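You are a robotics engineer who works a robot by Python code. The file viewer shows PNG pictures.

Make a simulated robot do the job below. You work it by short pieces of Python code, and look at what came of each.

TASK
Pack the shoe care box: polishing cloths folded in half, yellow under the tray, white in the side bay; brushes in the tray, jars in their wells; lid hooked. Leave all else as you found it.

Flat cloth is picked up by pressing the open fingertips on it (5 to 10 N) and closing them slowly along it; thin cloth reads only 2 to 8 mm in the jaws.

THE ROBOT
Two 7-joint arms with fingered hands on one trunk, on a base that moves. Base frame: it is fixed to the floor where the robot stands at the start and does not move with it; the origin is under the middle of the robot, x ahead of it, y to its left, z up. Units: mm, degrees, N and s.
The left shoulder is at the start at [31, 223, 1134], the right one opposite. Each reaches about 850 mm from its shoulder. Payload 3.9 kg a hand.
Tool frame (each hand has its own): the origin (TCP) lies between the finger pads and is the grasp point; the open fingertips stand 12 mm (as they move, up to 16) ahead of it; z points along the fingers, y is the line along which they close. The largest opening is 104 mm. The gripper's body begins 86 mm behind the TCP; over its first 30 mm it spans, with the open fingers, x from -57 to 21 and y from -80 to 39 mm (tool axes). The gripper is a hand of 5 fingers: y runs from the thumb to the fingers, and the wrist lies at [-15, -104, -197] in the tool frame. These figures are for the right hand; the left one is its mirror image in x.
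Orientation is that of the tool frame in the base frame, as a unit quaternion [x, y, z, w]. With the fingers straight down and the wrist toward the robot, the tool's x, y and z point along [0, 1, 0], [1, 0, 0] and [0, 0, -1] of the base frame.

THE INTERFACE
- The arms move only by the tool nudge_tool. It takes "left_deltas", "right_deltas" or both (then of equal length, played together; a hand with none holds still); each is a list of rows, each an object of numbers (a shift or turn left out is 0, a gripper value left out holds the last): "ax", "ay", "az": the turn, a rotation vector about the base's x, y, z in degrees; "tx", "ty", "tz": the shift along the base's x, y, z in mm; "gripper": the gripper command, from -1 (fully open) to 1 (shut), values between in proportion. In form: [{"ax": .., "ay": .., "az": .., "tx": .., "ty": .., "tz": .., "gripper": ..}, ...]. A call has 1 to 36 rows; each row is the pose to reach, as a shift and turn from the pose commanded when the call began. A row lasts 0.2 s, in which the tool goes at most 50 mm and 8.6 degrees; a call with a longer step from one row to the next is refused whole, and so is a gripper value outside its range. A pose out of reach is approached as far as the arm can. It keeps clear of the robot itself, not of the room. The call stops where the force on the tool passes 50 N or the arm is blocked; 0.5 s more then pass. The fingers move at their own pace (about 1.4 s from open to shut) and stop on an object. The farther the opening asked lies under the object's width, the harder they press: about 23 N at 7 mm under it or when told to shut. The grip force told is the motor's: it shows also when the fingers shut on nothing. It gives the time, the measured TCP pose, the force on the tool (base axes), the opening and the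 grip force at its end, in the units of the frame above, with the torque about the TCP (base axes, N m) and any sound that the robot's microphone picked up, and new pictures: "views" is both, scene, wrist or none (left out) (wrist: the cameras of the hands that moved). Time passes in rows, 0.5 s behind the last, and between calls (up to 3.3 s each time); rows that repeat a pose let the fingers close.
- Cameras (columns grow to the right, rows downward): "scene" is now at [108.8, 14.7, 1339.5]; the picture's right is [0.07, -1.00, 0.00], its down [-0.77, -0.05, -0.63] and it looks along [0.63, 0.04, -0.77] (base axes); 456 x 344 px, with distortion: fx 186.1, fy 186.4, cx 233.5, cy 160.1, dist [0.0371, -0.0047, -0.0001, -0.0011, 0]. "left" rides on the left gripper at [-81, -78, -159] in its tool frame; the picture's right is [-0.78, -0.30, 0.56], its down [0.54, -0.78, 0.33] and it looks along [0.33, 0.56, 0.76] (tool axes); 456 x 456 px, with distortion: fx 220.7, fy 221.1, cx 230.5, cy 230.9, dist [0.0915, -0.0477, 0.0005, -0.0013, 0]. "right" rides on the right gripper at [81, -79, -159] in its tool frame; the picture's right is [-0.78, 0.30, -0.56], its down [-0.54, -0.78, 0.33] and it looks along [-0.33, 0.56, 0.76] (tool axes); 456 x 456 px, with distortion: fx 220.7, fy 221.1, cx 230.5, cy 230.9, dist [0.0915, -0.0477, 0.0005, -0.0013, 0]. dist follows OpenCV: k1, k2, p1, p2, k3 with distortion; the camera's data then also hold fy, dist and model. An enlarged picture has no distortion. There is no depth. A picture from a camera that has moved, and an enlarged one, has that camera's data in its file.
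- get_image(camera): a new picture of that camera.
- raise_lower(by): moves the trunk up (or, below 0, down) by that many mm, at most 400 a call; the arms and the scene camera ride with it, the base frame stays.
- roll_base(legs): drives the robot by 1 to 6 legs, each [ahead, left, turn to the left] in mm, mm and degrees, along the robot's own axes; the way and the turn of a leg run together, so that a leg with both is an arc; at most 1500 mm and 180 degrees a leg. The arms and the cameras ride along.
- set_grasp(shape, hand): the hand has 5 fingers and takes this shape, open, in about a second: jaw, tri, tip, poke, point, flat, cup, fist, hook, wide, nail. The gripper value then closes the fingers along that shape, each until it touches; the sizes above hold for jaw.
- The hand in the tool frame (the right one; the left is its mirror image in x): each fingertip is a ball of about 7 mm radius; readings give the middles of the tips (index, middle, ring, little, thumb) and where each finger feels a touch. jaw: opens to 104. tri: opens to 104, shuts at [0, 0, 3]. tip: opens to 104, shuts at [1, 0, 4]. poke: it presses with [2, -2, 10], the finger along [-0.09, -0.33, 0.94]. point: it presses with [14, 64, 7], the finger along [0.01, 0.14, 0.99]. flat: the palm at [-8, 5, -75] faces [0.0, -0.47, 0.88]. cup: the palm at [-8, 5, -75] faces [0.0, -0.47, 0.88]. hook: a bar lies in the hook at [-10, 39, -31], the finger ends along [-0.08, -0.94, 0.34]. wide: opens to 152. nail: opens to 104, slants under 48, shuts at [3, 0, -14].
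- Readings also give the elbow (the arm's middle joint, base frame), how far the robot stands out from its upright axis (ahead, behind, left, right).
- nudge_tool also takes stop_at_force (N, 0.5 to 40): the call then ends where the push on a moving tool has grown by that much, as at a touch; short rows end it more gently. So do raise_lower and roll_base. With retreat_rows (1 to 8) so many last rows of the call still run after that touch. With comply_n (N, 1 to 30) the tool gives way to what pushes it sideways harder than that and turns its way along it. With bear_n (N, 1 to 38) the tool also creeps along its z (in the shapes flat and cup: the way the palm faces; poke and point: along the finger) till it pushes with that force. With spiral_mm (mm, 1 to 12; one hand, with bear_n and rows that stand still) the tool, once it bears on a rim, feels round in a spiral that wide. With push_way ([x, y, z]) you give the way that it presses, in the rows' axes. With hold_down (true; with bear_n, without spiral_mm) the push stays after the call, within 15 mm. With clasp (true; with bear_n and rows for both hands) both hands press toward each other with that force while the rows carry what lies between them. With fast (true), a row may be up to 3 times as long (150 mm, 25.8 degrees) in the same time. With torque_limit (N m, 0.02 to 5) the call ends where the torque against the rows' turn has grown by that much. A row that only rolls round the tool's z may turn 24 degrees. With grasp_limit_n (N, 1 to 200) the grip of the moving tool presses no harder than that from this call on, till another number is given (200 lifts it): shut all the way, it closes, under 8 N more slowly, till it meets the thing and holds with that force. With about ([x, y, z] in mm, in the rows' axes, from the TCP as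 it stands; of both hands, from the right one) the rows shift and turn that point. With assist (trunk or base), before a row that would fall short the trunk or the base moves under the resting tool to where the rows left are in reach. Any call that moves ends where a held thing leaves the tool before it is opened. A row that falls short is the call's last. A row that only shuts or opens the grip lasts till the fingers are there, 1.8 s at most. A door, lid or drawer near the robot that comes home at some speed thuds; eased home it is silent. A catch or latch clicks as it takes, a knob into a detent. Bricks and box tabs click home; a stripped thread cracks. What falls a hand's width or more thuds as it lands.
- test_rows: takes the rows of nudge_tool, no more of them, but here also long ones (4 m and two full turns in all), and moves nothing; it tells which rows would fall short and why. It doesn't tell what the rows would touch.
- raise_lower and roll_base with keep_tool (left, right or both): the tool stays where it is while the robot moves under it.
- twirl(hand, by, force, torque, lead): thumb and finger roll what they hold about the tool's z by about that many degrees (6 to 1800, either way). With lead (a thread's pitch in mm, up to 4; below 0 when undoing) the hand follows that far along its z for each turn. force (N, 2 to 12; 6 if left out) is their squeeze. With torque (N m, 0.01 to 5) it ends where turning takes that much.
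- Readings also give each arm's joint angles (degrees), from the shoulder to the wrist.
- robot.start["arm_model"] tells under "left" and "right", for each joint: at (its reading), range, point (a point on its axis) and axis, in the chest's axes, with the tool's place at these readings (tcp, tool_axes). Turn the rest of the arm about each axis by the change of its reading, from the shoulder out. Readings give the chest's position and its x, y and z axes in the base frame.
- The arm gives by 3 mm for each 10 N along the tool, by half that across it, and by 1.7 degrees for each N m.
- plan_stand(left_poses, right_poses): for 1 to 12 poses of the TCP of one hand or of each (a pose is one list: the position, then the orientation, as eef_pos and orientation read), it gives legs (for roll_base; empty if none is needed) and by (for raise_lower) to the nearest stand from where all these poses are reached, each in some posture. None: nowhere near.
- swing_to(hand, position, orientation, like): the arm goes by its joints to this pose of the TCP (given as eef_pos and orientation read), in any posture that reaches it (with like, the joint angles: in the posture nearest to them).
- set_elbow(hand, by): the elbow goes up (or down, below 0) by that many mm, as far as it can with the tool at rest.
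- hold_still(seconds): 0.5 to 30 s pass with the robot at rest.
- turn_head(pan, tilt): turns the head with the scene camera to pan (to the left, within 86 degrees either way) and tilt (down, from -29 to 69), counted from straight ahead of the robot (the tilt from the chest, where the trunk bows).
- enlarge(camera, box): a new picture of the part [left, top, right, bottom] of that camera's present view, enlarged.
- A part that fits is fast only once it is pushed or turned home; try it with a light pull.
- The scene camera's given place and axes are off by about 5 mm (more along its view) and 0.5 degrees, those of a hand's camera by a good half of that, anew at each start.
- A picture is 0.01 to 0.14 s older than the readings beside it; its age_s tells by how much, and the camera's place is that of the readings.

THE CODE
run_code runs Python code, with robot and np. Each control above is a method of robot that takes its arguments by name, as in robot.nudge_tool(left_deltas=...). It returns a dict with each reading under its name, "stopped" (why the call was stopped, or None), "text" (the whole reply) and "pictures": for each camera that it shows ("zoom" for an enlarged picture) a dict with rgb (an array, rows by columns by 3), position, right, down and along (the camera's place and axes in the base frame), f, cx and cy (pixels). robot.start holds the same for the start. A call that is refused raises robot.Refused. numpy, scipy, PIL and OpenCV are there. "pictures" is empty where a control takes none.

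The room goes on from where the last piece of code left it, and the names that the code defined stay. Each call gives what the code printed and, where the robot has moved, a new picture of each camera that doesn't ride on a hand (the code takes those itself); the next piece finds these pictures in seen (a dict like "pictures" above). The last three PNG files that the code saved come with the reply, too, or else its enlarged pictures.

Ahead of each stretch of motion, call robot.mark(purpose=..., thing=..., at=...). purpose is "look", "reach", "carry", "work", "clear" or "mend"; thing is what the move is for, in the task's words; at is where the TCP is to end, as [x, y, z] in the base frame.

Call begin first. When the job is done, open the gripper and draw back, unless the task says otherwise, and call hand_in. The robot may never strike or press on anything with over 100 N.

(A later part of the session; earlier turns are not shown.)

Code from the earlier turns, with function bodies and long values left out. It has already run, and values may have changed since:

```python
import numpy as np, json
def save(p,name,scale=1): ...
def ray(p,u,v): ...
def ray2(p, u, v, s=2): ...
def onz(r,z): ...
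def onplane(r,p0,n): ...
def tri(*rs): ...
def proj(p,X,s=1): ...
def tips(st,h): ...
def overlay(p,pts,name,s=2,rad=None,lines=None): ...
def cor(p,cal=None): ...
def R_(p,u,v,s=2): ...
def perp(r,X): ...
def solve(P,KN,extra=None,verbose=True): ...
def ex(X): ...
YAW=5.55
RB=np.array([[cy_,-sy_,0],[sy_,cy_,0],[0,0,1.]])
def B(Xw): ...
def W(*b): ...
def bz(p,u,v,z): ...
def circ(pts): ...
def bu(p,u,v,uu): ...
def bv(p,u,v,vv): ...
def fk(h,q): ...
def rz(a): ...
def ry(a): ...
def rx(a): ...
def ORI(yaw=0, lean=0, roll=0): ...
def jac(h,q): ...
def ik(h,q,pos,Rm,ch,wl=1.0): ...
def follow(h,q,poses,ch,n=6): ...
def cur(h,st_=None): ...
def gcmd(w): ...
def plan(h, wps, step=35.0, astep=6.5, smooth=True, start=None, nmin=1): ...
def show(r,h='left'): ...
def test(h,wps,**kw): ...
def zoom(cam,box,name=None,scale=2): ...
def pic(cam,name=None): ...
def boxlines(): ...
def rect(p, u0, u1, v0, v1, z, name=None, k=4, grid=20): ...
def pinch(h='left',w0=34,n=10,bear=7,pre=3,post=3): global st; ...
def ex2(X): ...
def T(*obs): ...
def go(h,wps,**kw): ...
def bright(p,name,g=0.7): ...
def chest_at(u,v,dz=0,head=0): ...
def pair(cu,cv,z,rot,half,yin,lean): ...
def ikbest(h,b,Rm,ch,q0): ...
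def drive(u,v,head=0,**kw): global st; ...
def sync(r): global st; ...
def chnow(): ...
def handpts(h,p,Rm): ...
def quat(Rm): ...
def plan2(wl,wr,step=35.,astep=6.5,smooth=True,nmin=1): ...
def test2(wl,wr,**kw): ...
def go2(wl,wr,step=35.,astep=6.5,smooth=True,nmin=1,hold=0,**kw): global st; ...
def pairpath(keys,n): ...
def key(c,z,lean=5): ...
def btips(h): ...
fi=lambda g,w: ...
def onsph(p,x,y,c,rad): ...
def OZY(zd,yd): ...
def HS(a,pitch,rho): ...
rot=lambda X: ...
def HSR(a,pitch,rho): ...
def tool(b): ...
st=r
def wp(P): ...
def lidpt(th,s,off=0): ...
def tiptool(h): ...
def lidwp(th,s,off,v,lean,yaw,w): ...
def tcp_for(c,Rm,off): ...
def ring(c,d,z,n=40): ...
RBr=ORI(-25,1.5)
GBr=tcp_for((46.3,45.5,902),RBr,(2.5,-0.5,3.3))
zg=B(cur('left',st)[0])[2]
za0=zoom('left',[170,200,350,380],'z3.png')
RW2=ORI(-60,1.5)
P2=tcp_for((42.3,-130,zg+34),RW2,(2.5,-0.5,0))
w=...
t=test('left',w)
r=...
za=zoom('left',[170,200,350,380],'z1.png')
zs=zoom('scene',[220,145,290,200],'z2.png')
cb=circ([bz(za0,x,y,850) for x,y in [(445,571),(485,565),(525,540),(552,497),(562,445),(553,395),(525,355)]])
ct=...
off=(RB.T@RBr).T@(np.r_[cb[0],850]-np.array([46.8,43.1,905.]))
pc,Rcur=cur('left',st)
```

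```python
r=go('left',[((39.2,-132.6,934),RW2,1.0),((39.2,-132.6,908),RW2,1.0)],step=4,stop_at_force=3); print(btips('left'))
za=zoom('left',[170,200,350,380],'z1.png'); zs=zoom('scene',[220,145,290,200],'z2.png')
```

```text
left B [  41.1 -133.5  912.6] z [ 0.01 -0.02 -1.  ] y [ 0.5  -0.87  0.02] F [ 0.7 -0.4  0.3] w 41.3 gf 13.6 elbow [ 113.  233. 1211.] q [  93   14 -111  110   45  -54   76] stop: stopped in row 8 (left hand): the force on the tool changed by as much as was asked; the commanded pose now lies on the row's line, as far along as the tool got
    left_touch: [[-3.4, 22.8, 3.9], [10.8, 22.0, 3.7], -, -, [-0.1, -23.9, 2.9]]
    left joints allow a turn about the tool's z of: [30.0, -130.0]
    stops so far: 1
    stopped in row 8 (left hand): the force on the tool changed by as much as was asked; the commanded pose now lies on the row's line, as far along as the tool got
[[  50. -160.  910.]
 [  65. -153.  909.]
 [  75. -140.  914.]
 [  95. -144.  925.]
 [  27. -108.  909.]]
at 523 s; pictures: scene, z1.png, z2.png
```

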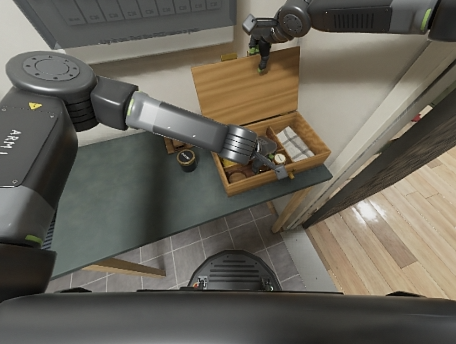

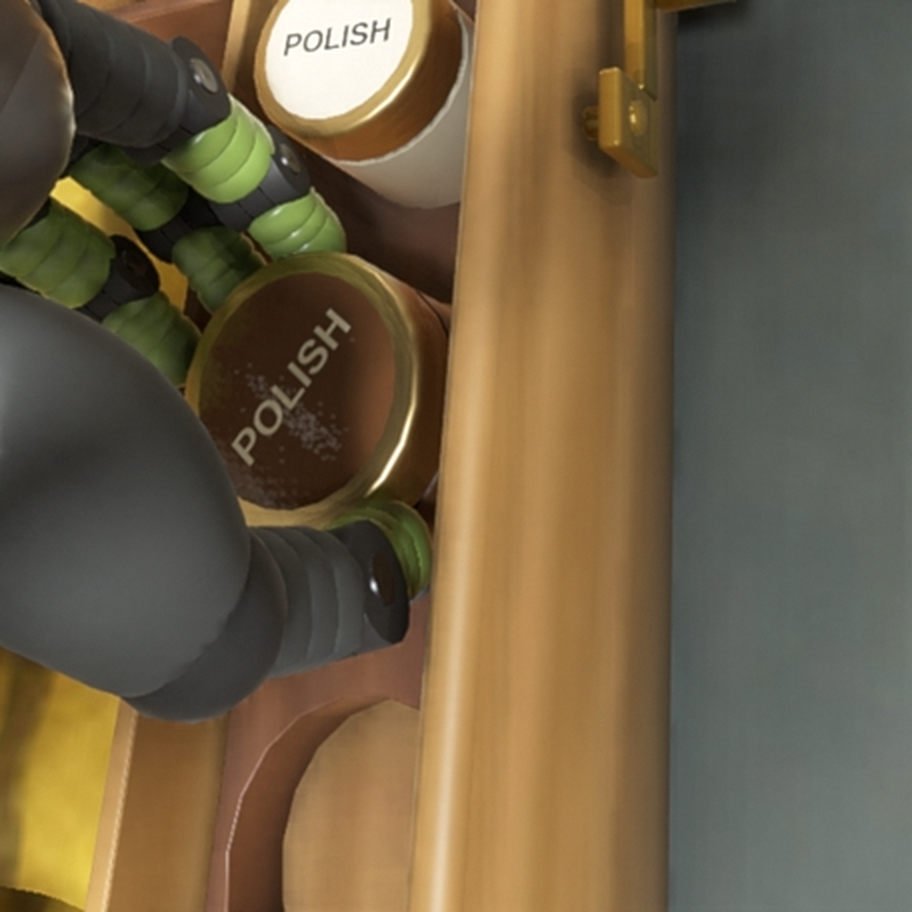

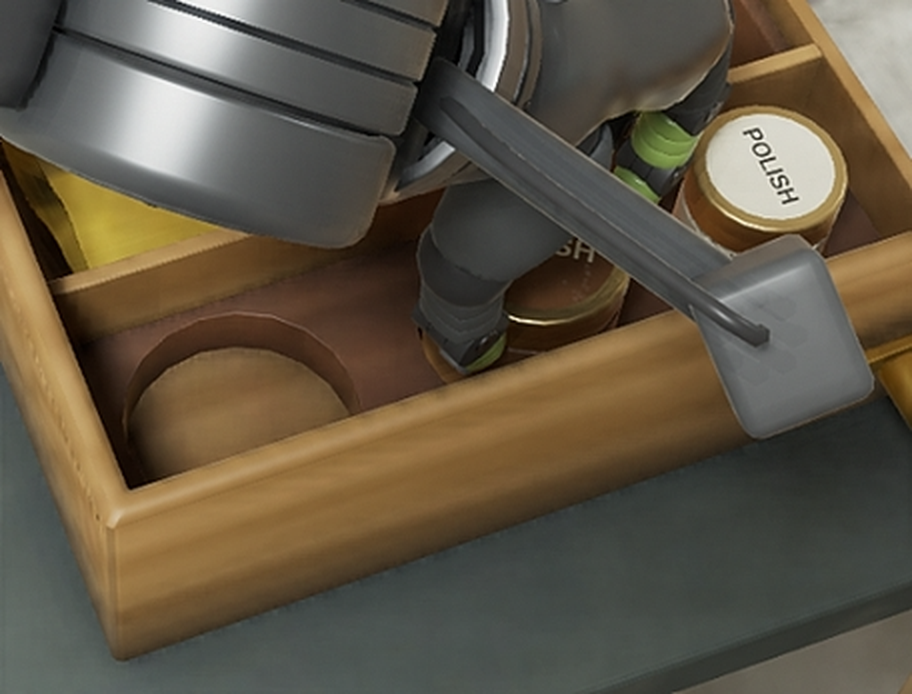

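```python
robot.mark(purpose='clear',thing='brown polish jar in its well',at=[float(x) for x in W(41,-133,950)])
p=B(cur('left',st)[0])
r=go('left',[((p[0],p[1]+0.5,p[2]+0.5),RW2,gcmd(59))],nmin=1,hold=2)
RK=ORI(-35,1.5); GK=tcp_for((160,90,903.5),RK,(2.5,-0.5,3.3))
w=[((p[0],p[1]+0.5,935),RW2,gcmd(59)),((55,-105,965),ORI(-56,1.5),gcmd(64)),((130,45,968),ORI(-40,1.5),gcmd(75)),((GK[0]-1,GK[1]-3,952),RK,gcmd(75)),((GK[0],GK[1],932),RK,gcmd(75))]
t=test('left',w+[(GK,RK,gcmd(75))])
follow('left',st['left_joint angles'],[('a',x[0],x[1]) for x in w]+[('g',GK,RK),('up',(140,70,1000),ORI(-38,1.5)),('w1',(42,-52,990),ORI(-56,1.5))],chnow());
if 'every row' in t['text'] and r['left_grip_width']>52:
    robot.mark(purpose='reach',thing='black polish jar',at=[float(x) for x in W(GK)])
    r=go('left',w,step=26,hold=2); print(btips('left'))
za=zoom('left',[160,190,360,390],'z1.png'); rect(za,100,220,30,150,911,'q1.png',6); zs=zoom('scene',[195,125,315,215],'z2.png')
```

```text
left B [  40.1 -132.7  912.5] z [ 0.01 -0.03 -1.  ] y [ 0.5  -0.86  0.03] F [0.9 0.5 0.1] w 55.8 gf 0.0 elbow [ 111.  235. 1214.] q [  93   14 -111  110   44  -54   77] stop: None
    left_mean force: [-0.01, 0.05, 0.41]
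    right_mean force: [0.24, -0.02, -0.06]
    left joints allow a turn about the tool's z of: [30.0, -130.0]
    stops so far: 1
10 rows: ['every row is in reach', 'left fingertips at the last pose, as now bent (base frame): [[602.0, 367.0, 904.0], [612.0, 381.0, 904.0], [618.0, 396.0, 907.0], [633.0, 406.0, 920.0], [543.0, 408.0, 903.0]]']
a          err   0.0 q [  96   14 -109  113   47  -56   77] elbow [ 108.  226. 1230.] wrist [ -10.  -35. 1131.]
a          err   0.0 q [ 100   19 -108  117   51  -59   78] elbow [ 110.  256. 1251.] wrist [  -2.  -11. 1161.]
a          err   0.0 q [ 103   46 -113  128   48  -59   77] elbow [  83.  408. 1252.] wrist [  49.  120. 1164.]
a          err   0.0 q [ 102   53 -115  127   45  -57   76] elbow [  68.  440. 1242.] wrist [  70.  152. 1148.]
a          err   0.0 q [  99   53 -116  126   42  -56   77] elbow [  70.  440. 1231.] wrist [  71.  155. 1128.]
g          err   0.0 q [  95   52 -117  124   37  -55   80] elbow [  73.  436. 1217.] wrist [  71.  155. 1103.]
up         err   0.0 q [ 108   52 -112  130   55  -60   73] elbow [  67.  436. 1267.] wrist [  56.  142. 1196.]
w1         err   0.0 q [ 104   28 -108  129   52  -61   78] elbow [ 106.  307. 1270.] wrist [ -15.   42. 1186.]
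left B [159.3  90.4 931.9] z [ 0.03 -0.02 -1.  ] y [ 0.82 -0.58  0.03] F [ 0.3  0.6 -0.8] w 74.9 gf 0.1 elbow [  71.  454. 1227.] q [  99   54 -117  126   42  -55   76] stop: None
    left_mean force: [0.19, -0.31, -0.55]
    right_mean force: [-0.25, 0.12, -0.29]
    left joints allow a turn about the tool's z of: [30.0, -110.0]
    stops so far: 1
[[192.  60. 930.]
 [202.  75. 929.]
 [212.  88. 932.]
 [219.  99. 946.]
 [122. 116. 928.]]
at 527 s; pictures: scene, z1.png, q1.png, z2.png
```

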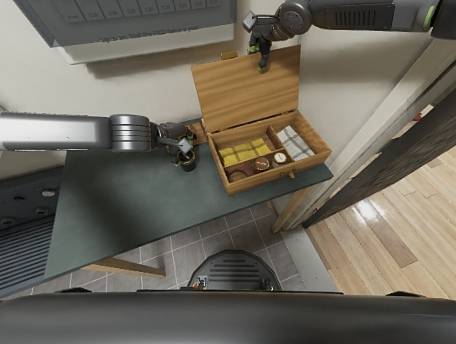

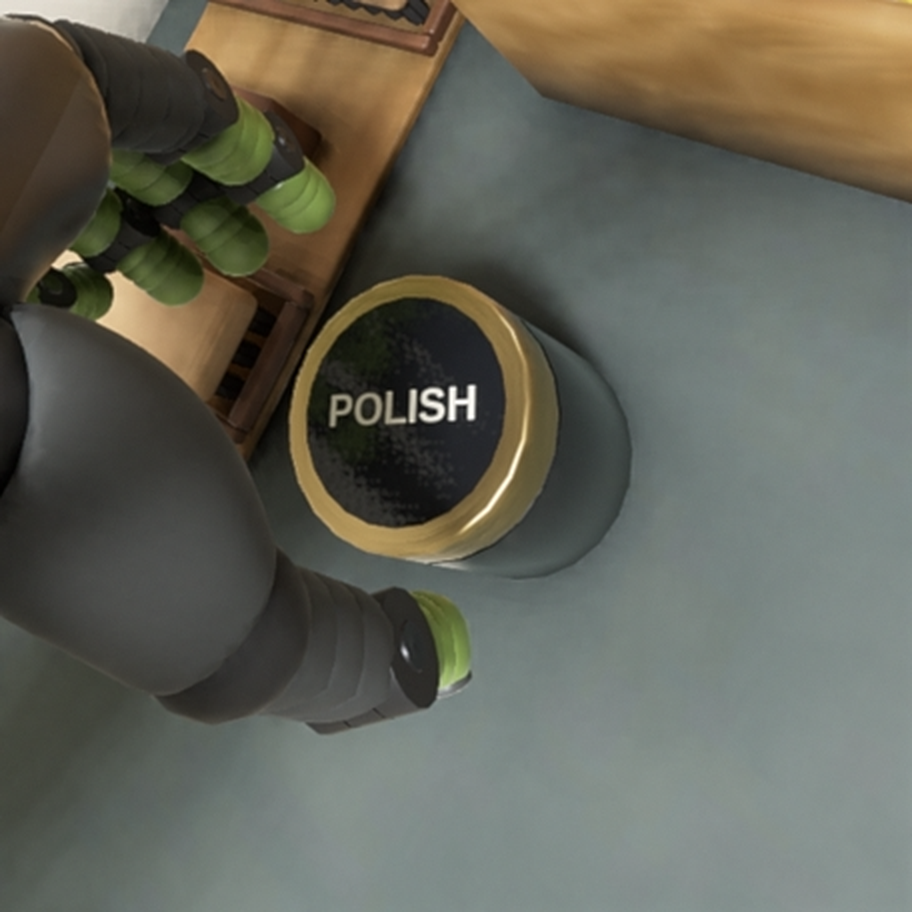

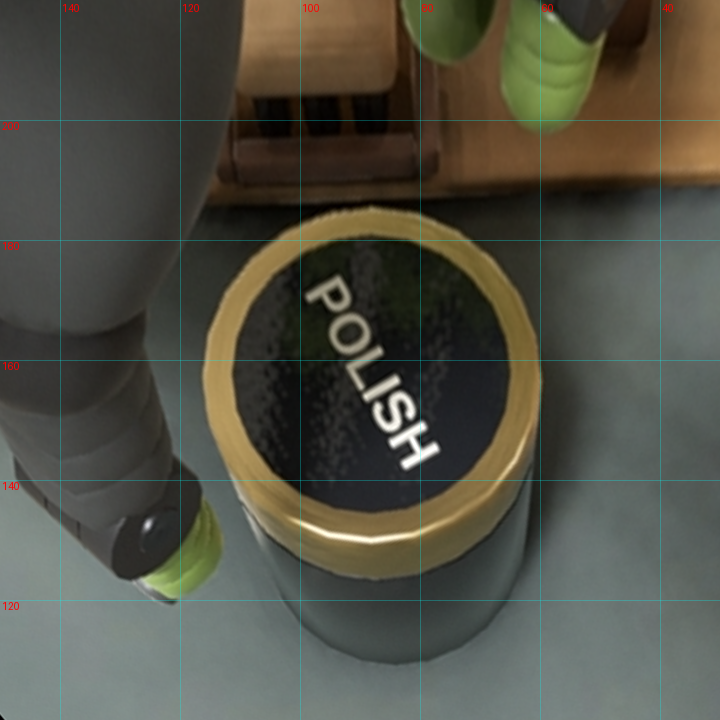

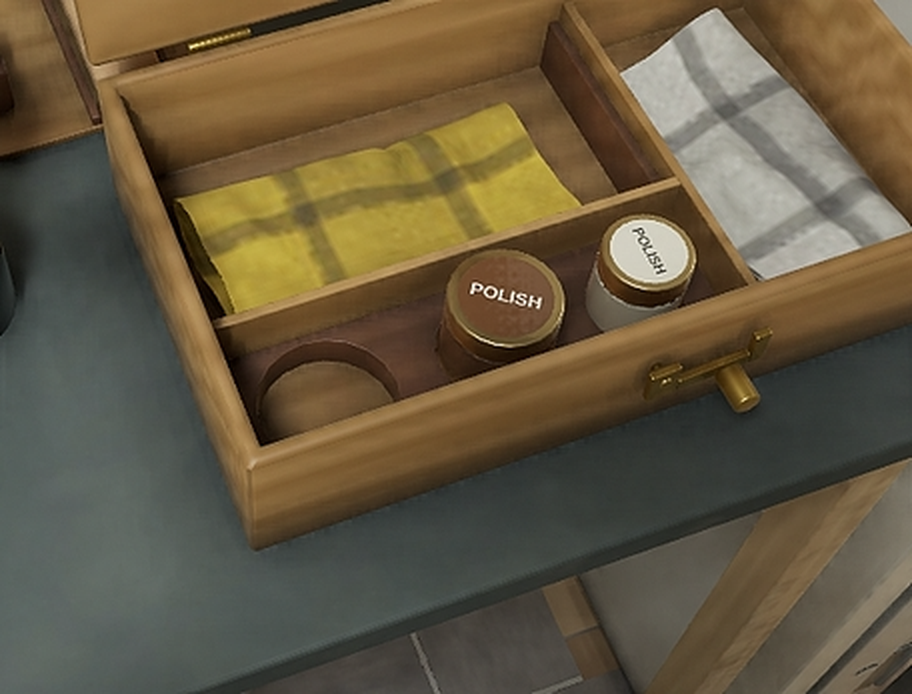

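```python
GK=tcp_for((158.7,88.5,902.5),RK,(2.5,-0.5,3.3))
r=go('left',[(GK,RK,gcmd(75))],step=9,hold=2)
assert np.linalg.norm(r['left_contact_force'])<2.5
r=go('left',[(GK,RK,1.0)],nmin=1,hold=3,grasp_limit_n=16); print(btips('left'))
pg=B(cur('left',st)[0]); zg=pg[2]; za0=zoom('left',[160,190,360,390],'z3.png')
RW1=ORI(-56,1.5); P1=tcp_for((41.3,-52.8,zg+34),RW1,(2.2,0,0))
w=[((GK[0]-5,GK[1]-5,950),ORI(-36,1.5),1.0),((128,50,997),ORI(-42,1.5),1.0),((65,-25,1000),ORI(-53,1.5),1.0),((P1[0]+2,P1[1]+3,984),RW1,1.0),((P1[0],P1[1],962),RW1,1.0),(P1,RW1,1.0)]
t=test('left',w)
if 'every row' in t['text'] and r['left_grip_width']>42:
    robot.mark(purpose='carry',thing='black polish jar into its well',at=[float(x) for x in W(P1[0],P1[1],zg+7.5)])
    r=go('left',w,step=20,hold=3)
za=zoom('left',[160,190,360,390],'z1.png'); zs=zoom('scene',[205,150,275,205],'z2.png')
```

```text
left B [156.1  83.9 906.8] z [ 0.03 -0.02 -1.  ] y [ 0.82 -0.58  0.03] F [ 0.2  0.7 -0.1] w 74.9 gf 0.1 elbow [  78.  443. 1208.] q [  95   52 -117  124   37  -55   79] stop: None
    left_mean force: [0.33, -0.22, -0.53]
    right_mean force: [0.16, -0.31, 0.32]
    left joints allow a turn about the tool's z of: [30.0, -110.0]
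    stops so far: 1
left B [159.4  88.  905.3] z [ 0.02 -0.01 -1.  ] y [ 0.82 -0.57  0.02] F [ 1.  -0.4  1.1] w 51.3 gf 16.1 elbow [  75.  445. 1211.] q [  95   52 -117  124   38  -55   79] stop: None
    left_mean force: [0.54, -0.18, 0.06]
    left_touch: [[-5.3, 27.2, 4.0], [8.8, 27.0, 3.8], -, -, [-0.2, -28.0, 3.6]]
    right_mean force: [-0.17, 0.2, -0.08]
    left joints allow a turn about the tool's z of: [30.0, -110.0]
    stops so far: 1
[[183.  65. 902.]
 [192.  79. 902.]
 [198.  94. 904.]
 [219.  99. 919.]
 [131. 107. 901.]]
9 rows: ['every row is in reach', 'left fingertips at the last pose, as now bent (base frame): [[485.0, 206.0, 936.0], [498.0, 217.0, 936.0], [508.0, 230.0, 939.0], [529.0, 229.0, 952.0], [447.0, 261.0, 935.0]]']
left B [ 39.6 -54.1 938.4] z [ 0.02 -0.02 -1.  ] y [ 0.56 -0.83  0.02] F [ 0.2 -0.1 -0.9] w 47.6 gf 16.1 elbow [ 113.  298. 1234.] q [  98   26 -112  126   43  -59   82] stop: None
    left_mean force: [-0.24, -0.36, -1.62]
    left_touch: [[-5.1, 27.5, 5.1], [9.8, 26.7, 4.1], -, -, [0.8, -27.7, 3.1]]
    right_mean force: [-0.02, -0.05, 0.06]
    left joints allow a turn about the tool's z of: [40.0, -110.0]
    stops so far: 1
at 534 s; pictures: scene, z3.png, z1.png, z2.png
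```

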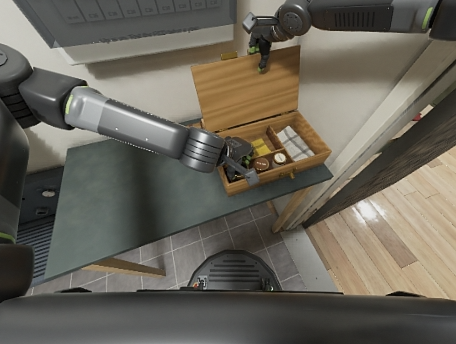

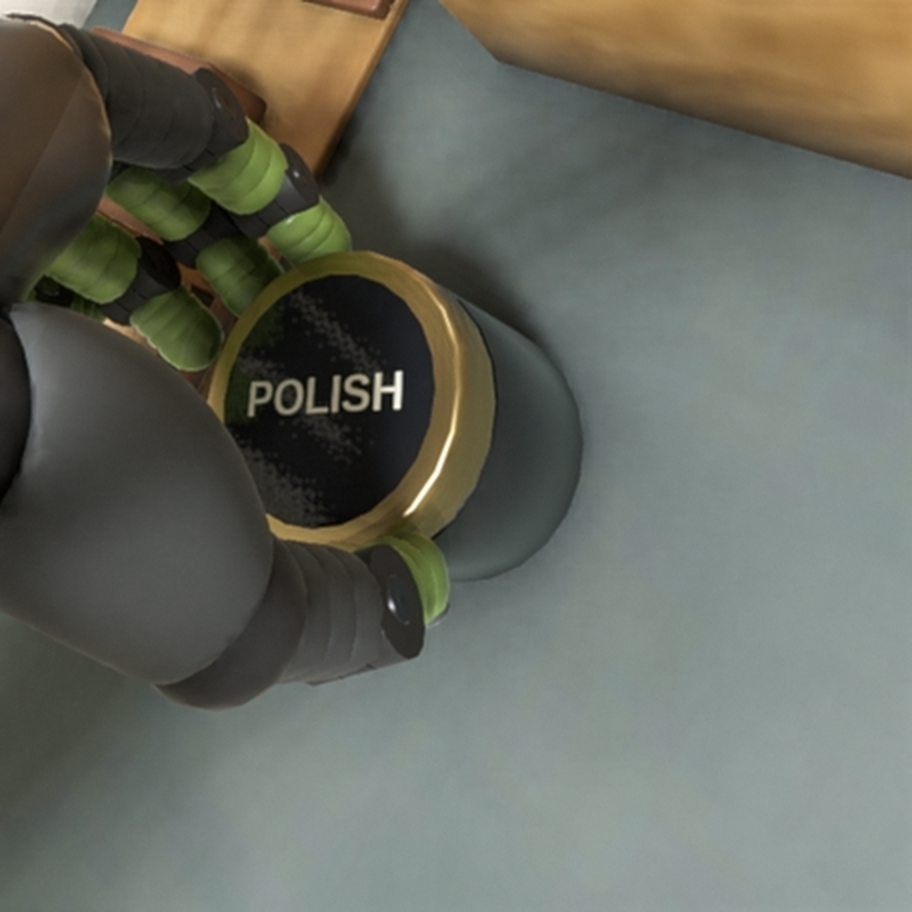

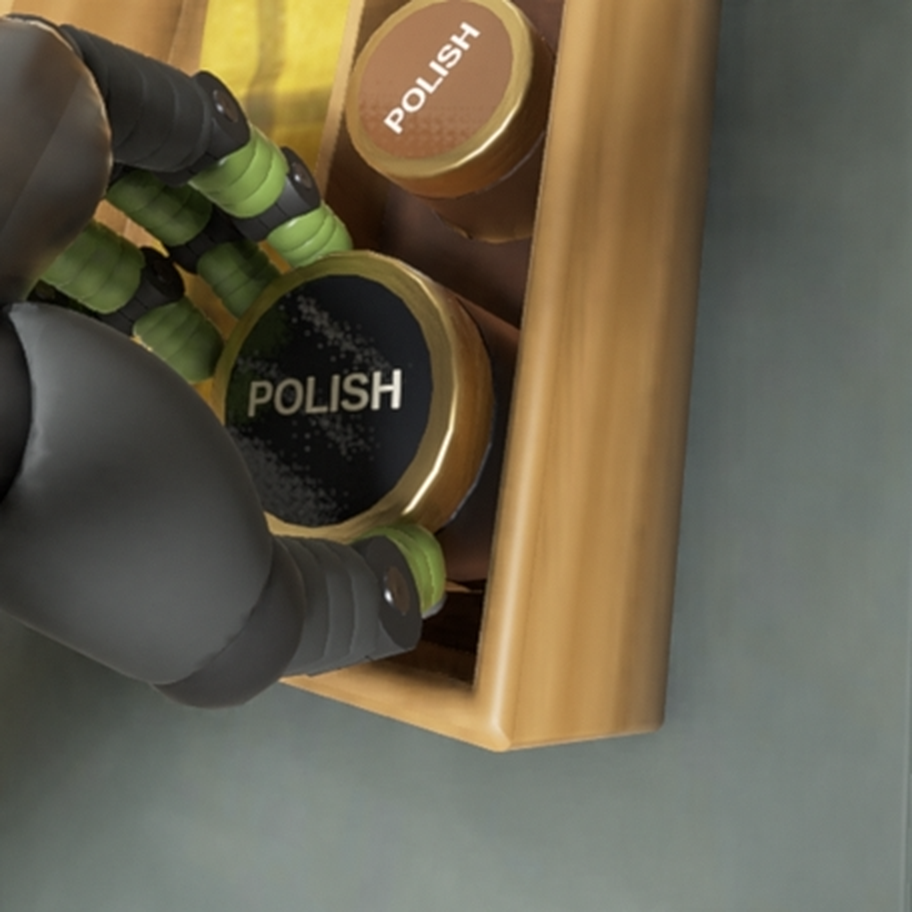

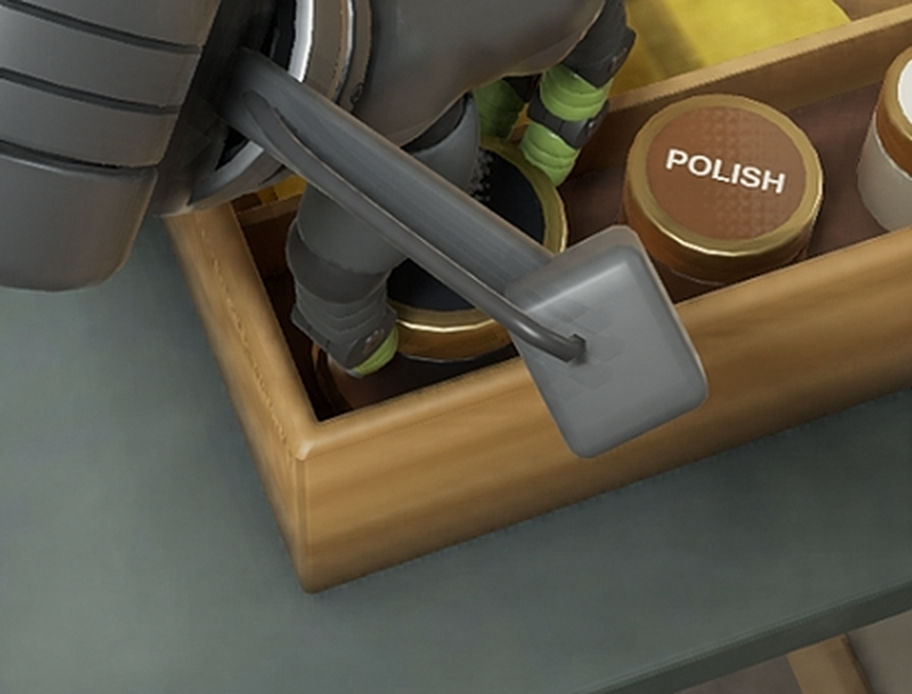

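```python
cb=circ([bz(za0,x,y,850) for x,y in [(452,580),(495,576),(540,548),(572,500),(582,445),(572,390),(540,345)]]); print('base at pick',cb)
off=(RB.T@RK).T@(np.r_[cb[0],850]-pg); print('base in tool',off)
pc,Rcur=cur('left',st); bn=B(pc)+RB.T@Rcur@off; print('base now',bn)
print('well left edge',bz(za,460,591,877),bz(za,484,590,877),'jar',bz(za,460,580,883),bz(za,484,578,883))
print('inner corner',bz(za,473,686,929),bz(zs,320,422,929))
tgt=B(pc)[:2]+np.array([41.2,-53.0])-bn[:2]; print(tgt)
if np.linalg.norm(tgt-B(pc)[:2])<3:
    r=go('left',[((tgt[0],tgt[1],935),RW1,1.0),((tgt[0],tgt[1],908),RW1,1.0)],step=4,stop_at_force=3.5); print(btips('left'))
za=zoom('left',[160,190,360,390],'z1.png'); zs=zoom('scene',[205,150,275,205],'z2.png')
```

```text
base at pick (array([161.39,  88.61]), np.float64(58.65794800686975), np.float64(0.14447703803025647))
base in tool [ 1.67 -0.14 55.32]
base now [ 41.69 -54.07 883.1 ]
well left edge [ 36.64 -23.53 877.  ] [ 30.94 -24.9  877.  ] jar [ 33.95 -25.99 883.  ] [ 28.41 -27.5  883.  ]
inner corner [  5.05 -12.19 929.  ] [  5.95  -9.77 929.  ]
[ 39.06 -53.01]
left B [ 39.1 -52.8 915. ] z [ 0.02 -0.02 -1.  ] y [ 0.56 -0.83  0.03] F [ 0.3 -1.7  0.6] w 47.6 gf 16.0 elbow [ 116.  300. 1215.] q [  94   26 -114  125   38  -59   83] stop: stopped in row 8 (left hand): the force on the tool changed by as much as was asked; the commanded pose now lies on the row's line, as far along as the tool got
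    left_touch: [[-5.9, 28.3, 4.5], [9.8, 27.4, 4.2], -, -, [0.3, -27.7, 4.5]]
    left joints allow a turn about the tool's z of: [40.0, -110.0]
    stops so far: 1
    stopped in row 8 (left hand): the force on the tool changed by as much as was asked; the commanded pose now lies on the row's line, as far along as the tool got
[[ 53. -83. 912.]
 [ 65. -73. 912.]
 [ 75. -58. 915.]
 [ 94. -59. 928.]
 [ 20. -26. 911.]]
at 536 s; pictures: scene, z1.png, z2.png
```

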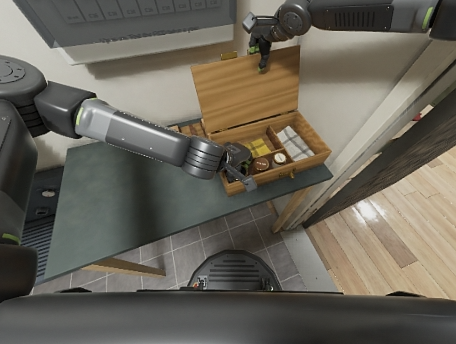

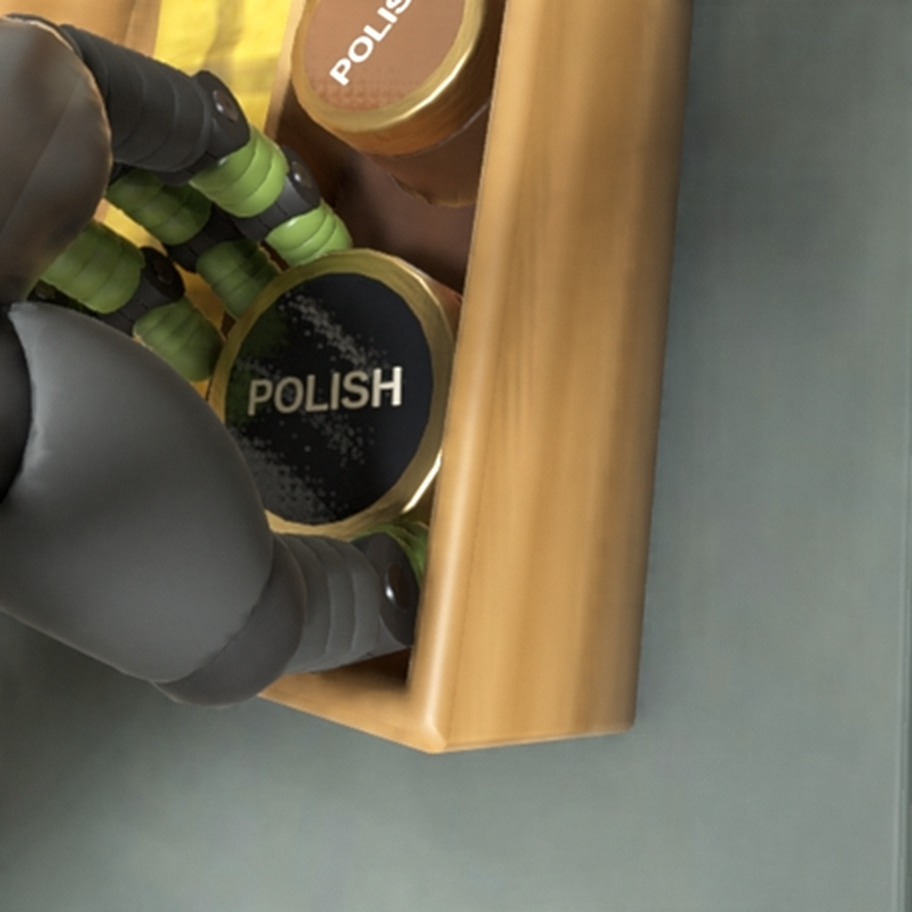

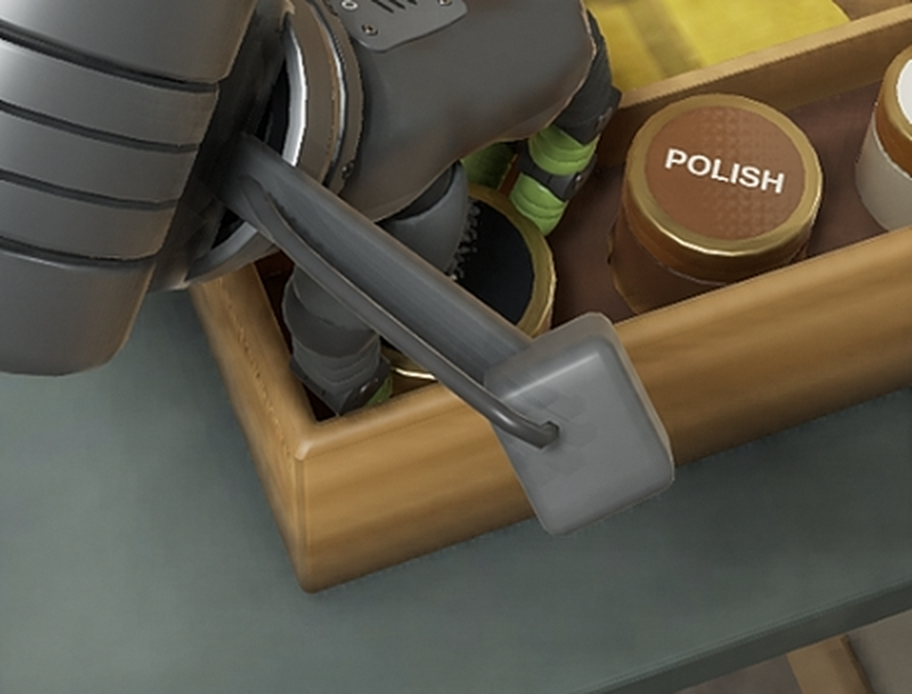

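```python
robot.mark(purpose='clear',thing='black polish jar in its well',at=[float(x) for x in W(41,-55,950)])
p=B(cur('left',st)[0])
r=go('left',[((p[0]+0.7,p[1]-1.2,p[2]-0.5),RW1,gcmd(58)),((p[0]+1.5,p[1]-2.5,p[2]),RW1,gcmd(65))],nmin=3,hold=2)
print(btips('left'))
RTr=ORI(-87.5,1.5)
w=[((p[0]+1.5,p[1]-2.5,938),RW1,gcmd(65)),((70,-45,965),ORI(-60,1.5),gcmd(55)),((170,55,965),ORI(-72,1.5),gcmd(40)),((262,62,935),ORI(-84,1.5),gcmd(30)),((284,44,905),RTr,gcmd(30))]
follow('left',st['left_joint angles'],[('a',x[0],x[1]) for x in w]+[('g',(286,42,882),RTr)],chnow());
za=zoom('left',[160,190,360,390],'z1.png')
```

```text
left B [ 40.6 -56.1 912.3] z [ 0.01 -0.02 -1.  ] y [ 0.56 -0.83  0.02] F [ 1.6 -4.  -1.6] w 65.9 gf 0.0 elbow [ 116.  301. 1215.] q [  94   26 -113  124   39  -58   82] stop: None
    left_mean force: [0.97, -1.84, -0.54]
    left_touch: [-, -, -, -, [0.2, -50.8, -16.6]]
    right_mean force: [0.03, 0.34, -0.09]
    left joints allow a turn about the tool's z of: [40.0, -110.0]
    stops so far: 1
[[ 58. -93. 909.]
 [ 71. -83. 910.]
 [ 86. -73. 912.]
 [ 98. -67. 926.]
 [ 19. -25. 908.]]
a          err   0.0 q [  97   26 -112  127   42  -60   82] elbow [ 113.  294. 1233.] wrist [ -17.   39. 1134.]
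a          err   0.0 q [ 103   32 -112  125   51  -52   71] elbow [ 107.  326. 1259.] wrist [  19.   53. 1161.]
a          err   0.0 q [ 109   52 -122  114   84  -31   13] elbow [  68.  436. 1266.] wrist [ 141.  162. 1161.]
a          err   0.0 q [  93   47 -107   86  117  -41  -39] elbow [  87.  410. 1212.] wrist [ 256.  172. 1131.]
a          err   0.0 q [  87   41 -104   75  121  -44  -50] elbow [  99.  378. 1187.] wrist [ 284.  155. 1101.]
g          err   0.0 q [  85   40 -103   73  122  -42  -52] elbow [ 100.  371. 1174.] wrist [ 286.  152. 1078.]
at 538 s; pictures: scene, z1.png
```

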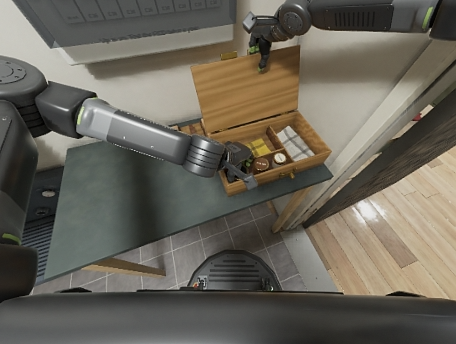

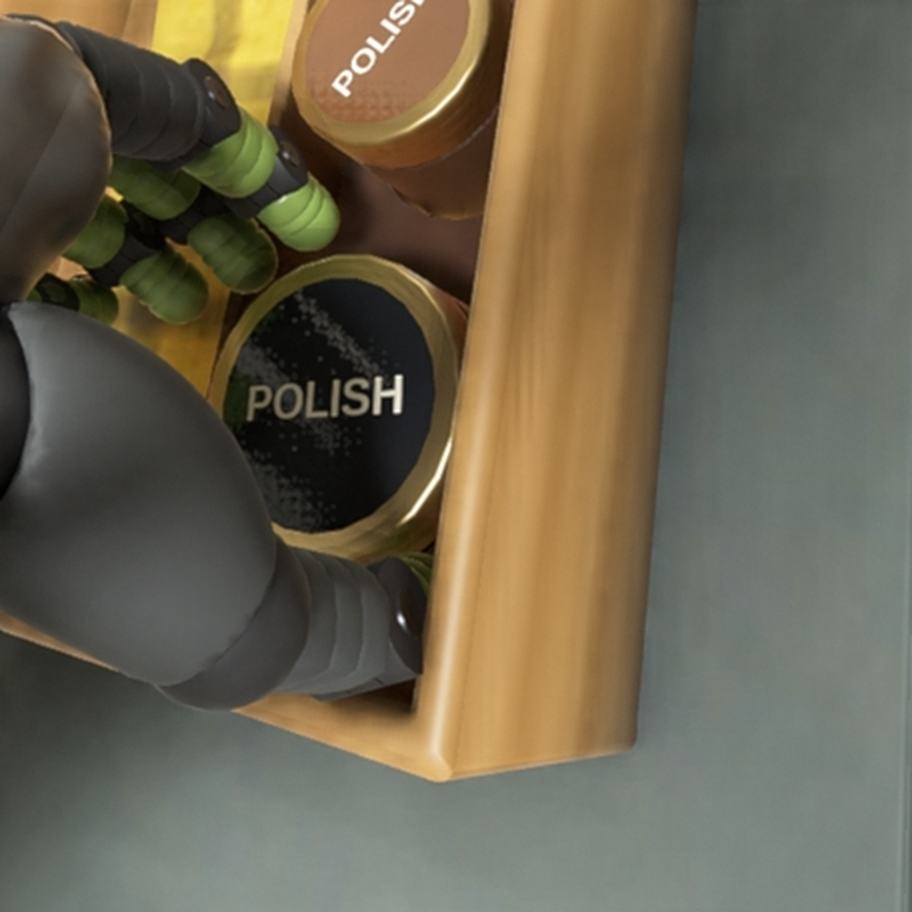

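```python
p=B(cur('left',st)[0]); sync(st)
r=go('left',[((p[0]+0.5,p[1]-1,p[2]+12),RW1,gcmd(65)),((p[0]+2,p[1]-2,942),RW1,gcmd(65)),((62,-48,965),ORI(-60,1.5),gcmd(56))],step=12)
zs=zoom('scene',[195,125,315,215],'z2.png'); zbay=zoom('left',[110,110,390,390],'z1.png')
q=follow('left',st['left_joint angles'],[('a',x[0],x[1]) for x in w[2:]]+[('g',(286,42,882),RTr),('out',(283,124,900),RTr),('up',(215,124,975),RTr),('fr',(140,60,980),RTr),('bay',(137,-121,975),RTr)],chnow());
print([ (j['range']) for j in robot.start['arm_model']['left']['joints']] if 'joints' in robot.start['arm_model']['left'] else robot.start['arm_model']['left'])
```

```text
left B [ 61.5 -47.6 967. ] z [ 0.01 -0.03 -1.  ] y [ 0.5  -0.86  0.03] F [ 0.3 -0.5  0.4] w 55.8 gf 0.1 elbow [ 109.  329. 1254.] q [ 102   31 -112  124   50  -52   71] stop: None
    left joints allow a turn about the tool's z of: [30.0, -120.0]
    stops so far: 1
a          err   0.0 q [ 109   51 -122  114   84  -31   13] elbow [  68.  436. 1266.] wrist [ 141.  162. 1161.]
a          err   0.0 q [  93   47 -107   86  116  -41  -39] elbow [  87.  410. 1212.] wrist [ 256.  172. 1131.]
a          err   0.0 q [  87   41 -104   75  121  -44  -50] elbow [  98.  378. 1187.] wrist [ 284.  154. 1101.]
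g          err   0.0 q [  84   40 -103   73  122  -42  -52] elbow [  99.  371. 1174.] wrist [ 286.  152. 1078.]
out        err   0.0 q [  86   52 -102   79  123  -46  -57] elbow [  74.  435. 1184.] wrist [ 283.  234. 1096.]
up         err   0.0 q [  97   61 -105  101  115  -47  -40] elbow [  45.  480. 1223.] wrist [ 215.  234. 1171.]
fr         err   0.0 q [ 101   56 -109  115  100  -40  -14] elbow [  60.  456. 1238.] wrist [ 140.  170. 1176.]
bay        err   0.0 q [  99   24 -107   95   94  -37    3] elbow [ 112.  282. 1244.] wrist [ 137.  -10. 1171.]
{'at': [67.02, 65.27, -33.25, 128.79, 69.27, -100.07, 49.09], 'range': [[-66.0, 170.0], [-23.0, 147.0], [-147.0, 147.0], [2.0, 144.0], [-164.0, 164.0], [-115.0, 115.0], [-172.0, 172.0]], 'point': [[39.3, 145.8, -0.7], [39.2, 215.3, -0.2], [77.0, 304.7, -15.6], [181.0, 508.6, -40.1], [232.7, 447.2, 17.5], [308.8, 292.7, 129.8], [345.1, 293.3, 88.4]], 'axis': [[0.0005, -1.0, -0.0068], [0.3897, -0.0061, 0.9209], [-0.3848, -0.9096, 0.1569], [0.486, -0.3442, -0.8033], [-0.3705, 0.7514, -0.546], [-0.5682, -0.6484, -0.5067], [-0.6586, -0.0107, 0.7524]], 'slides': [False, False, False, False, False, False, False], 'tcp': [np.float64(428.4297899999999), np.float64(289.13444), np.float64(-60.38374999999996)], 'tool_axes': [[-0.0006036845090372203, 0.9999893816038629, 0.008210527368737992], [0.9972963154909629, -1.061839613723731e-05, 0.074010527368738], [0.07400989577862938, 0.008214412138053555, -0.9971856993955182]]}
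at 540 s; pictures: scene, z2.png, z1.png
```

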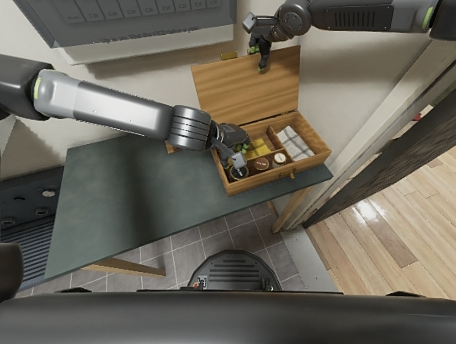

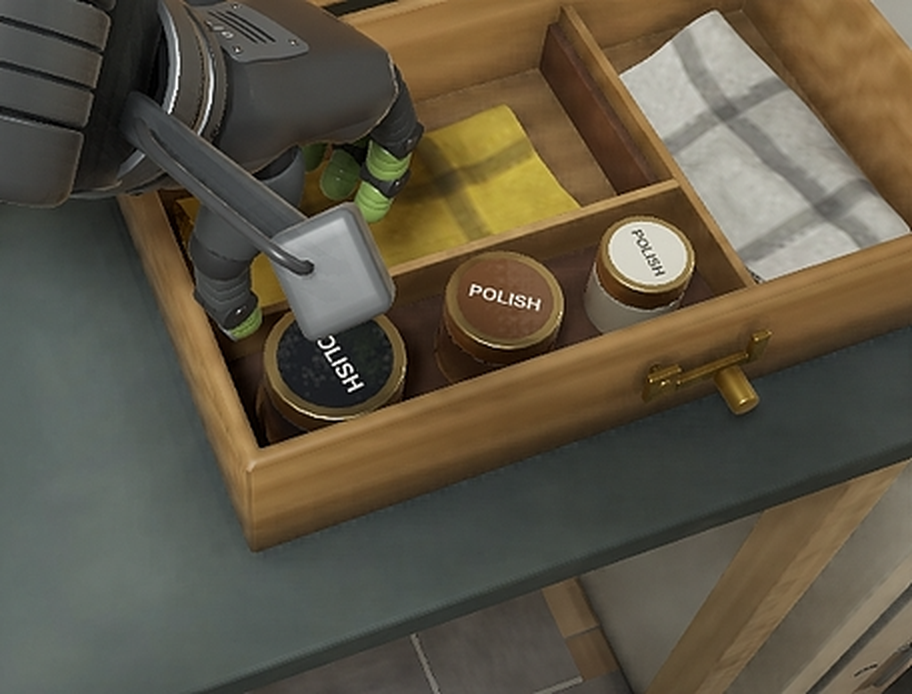

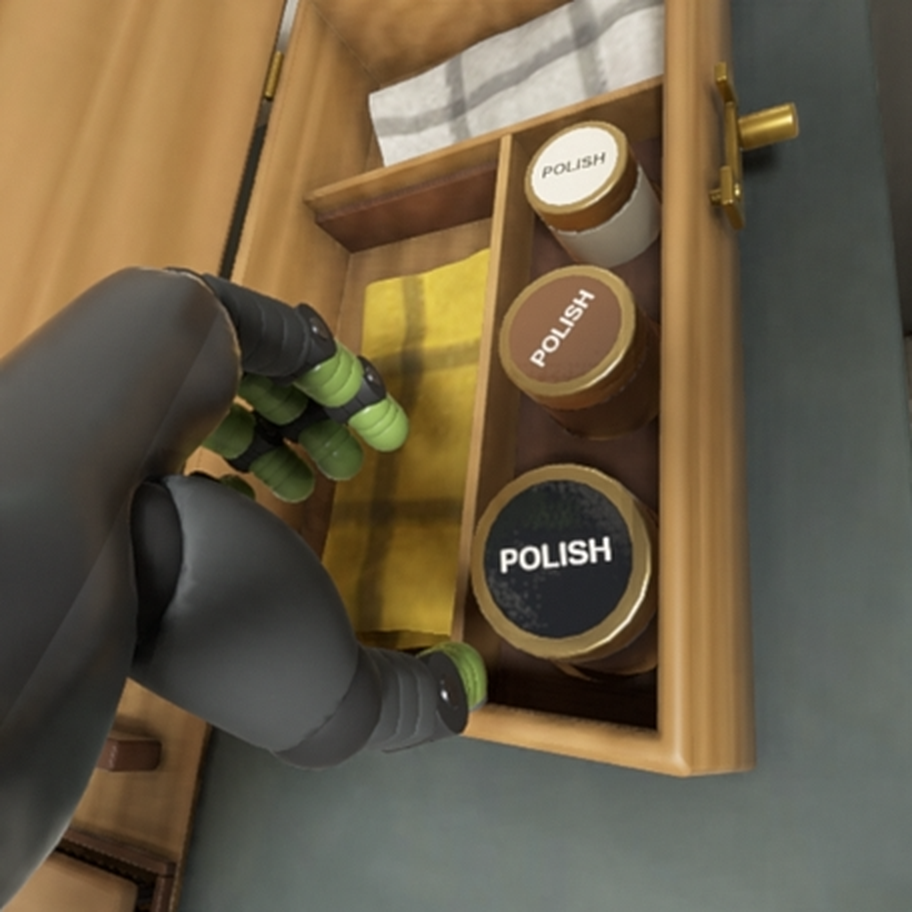

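```python
print('black',T((zbay,511,561),(zs,330,332)),T((zbay,601,550),(zs,352,384)))
print('brown',T((zbay,541,357),(zs,476,291)),T((zbay,584,298),(zs,534,304)))
print('white',T((zbay,547,171),(zs,641,233)),T((zbay,600,159),(zs,658,270)))
print('divider junction top',T((zbay,505,137),(zs,677,184)),'side div rear top',T((zbay,308,195),(zs,568,9)),'floor corner',T((zbay,351,253),(zs,542,68)))
print('inner FL rim',T((zbay,659,733),(zs,260,450)))
ps=pic('scene','s.png')
ps1=dict(ps); x,y,hd=st['robot x, y, heading']; b3=np.array([x,y,0]); b1=W(-380.16,120.13,0); Rr_=rz(YAW+0.15-hd)
ps1['position']=b1+Rr_@(np.array(ps['position'])-b3)
for k in ('right','down','along'): ps1[k]=Rr_@np.array(ps[k])
c=bu(ps1,245,170,385); print('cab rear bottom',c,'front corner',bz(ps1,185,273,c[2]), 'table corner check',bz(ps1,246,381,850),bz(ps1,308,207,850))
```

```text
black (array([ 47.1, -51.1, 929.3]), array([2., 2.])) (array([ 27.7, -56.1, 914.8]), array([0.6, 0.6]))
brown (array([  47.6, -117.2,  923. ]), array([0.2, 0.2])) (array([  35.1, -137.8,  920.7]), array([0.2, 0.2]))
white (array([  55.4, -198.4,  915.6]), array([0., 0.])) (array([  33.5, -194. ,  919.5]), array([0.2, 0.2]))
divider junction top (array([  82. , -232.9,  903.3]), array([0.6, 0.6])) side div rear top (array([ 192. , -232. ,  907.1]), array([0.6, 0.6])) floor corner (array([ 200.7, -229.4,  857.6]), array([0.4, 0.4]))
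inner FL rim (array([  7.7, -10.5, 923.8]), array([0.5, 0.5]))
cab rear bottom [385.   587.52 937.55] front corner [107.24 590.54 937.55] table corner check [-43.17 484.76 850.  ] [382.07 491.07 850.  ]
at 540 s; pictures: s.png
```

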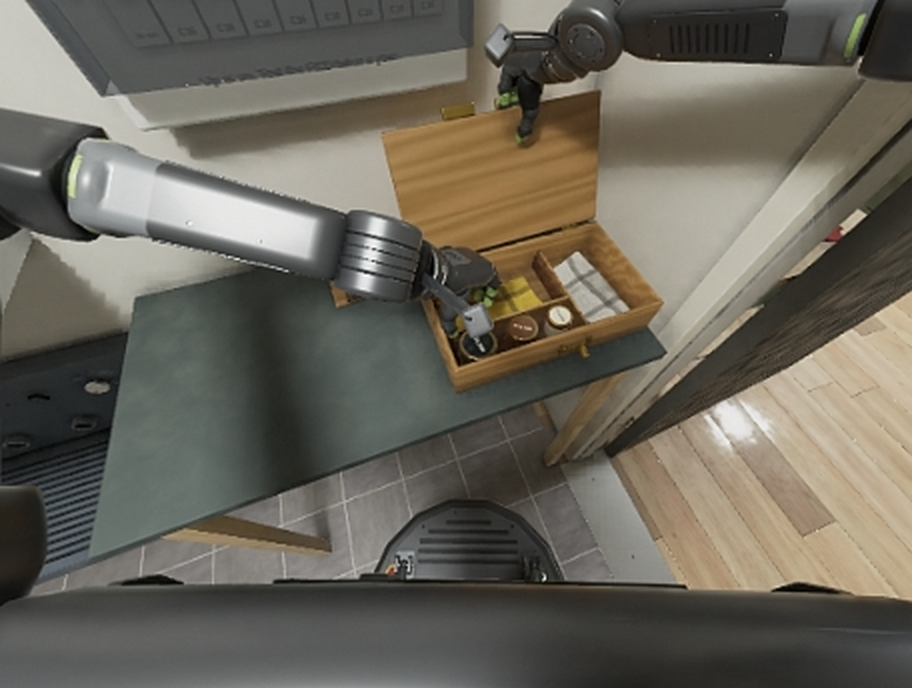

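```python
zc=zoom('scene',[0,95,70,175],'z1.png')
print(T((ps1,245,170),(ps,33,237)))
```

```text
(array([681.9, 766.7, 769.2]), array([30.8, 30.8]))
at 540 s; pictures: z1.png
```

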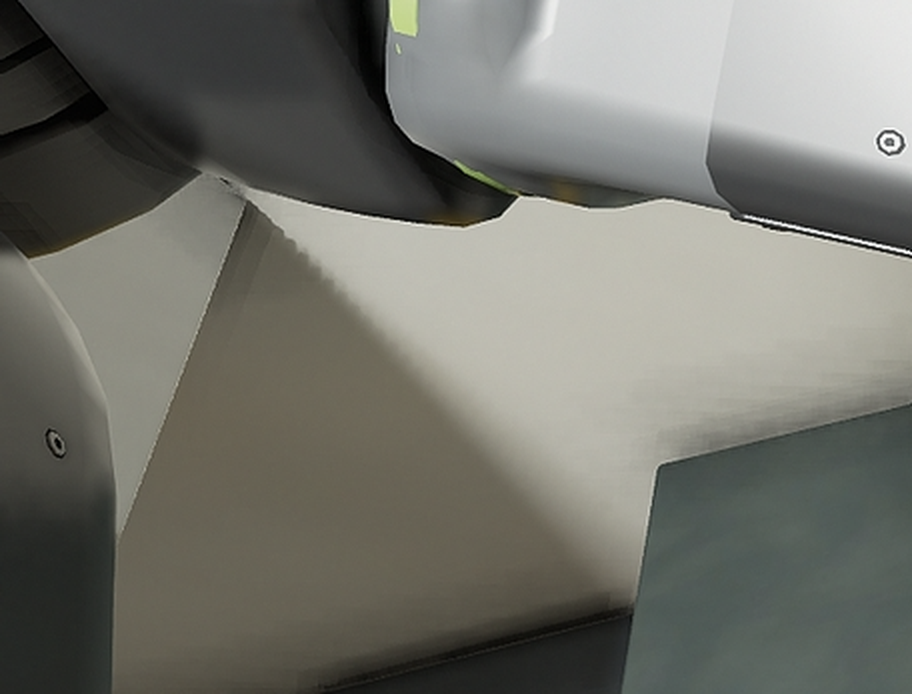

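```python
c=bu(zc,250,200,386); print(c, bz(zc,120,540,c[2]), 'front corner',bz(ps1,185,273,c[2]))
```

```text
[ 386.    519.03 1003.24] [ 234.79  519.54 1003.24] front corner [  50.55  525.99 1003.24]
at 540 s; pictures: none, as the robot has not moved
```

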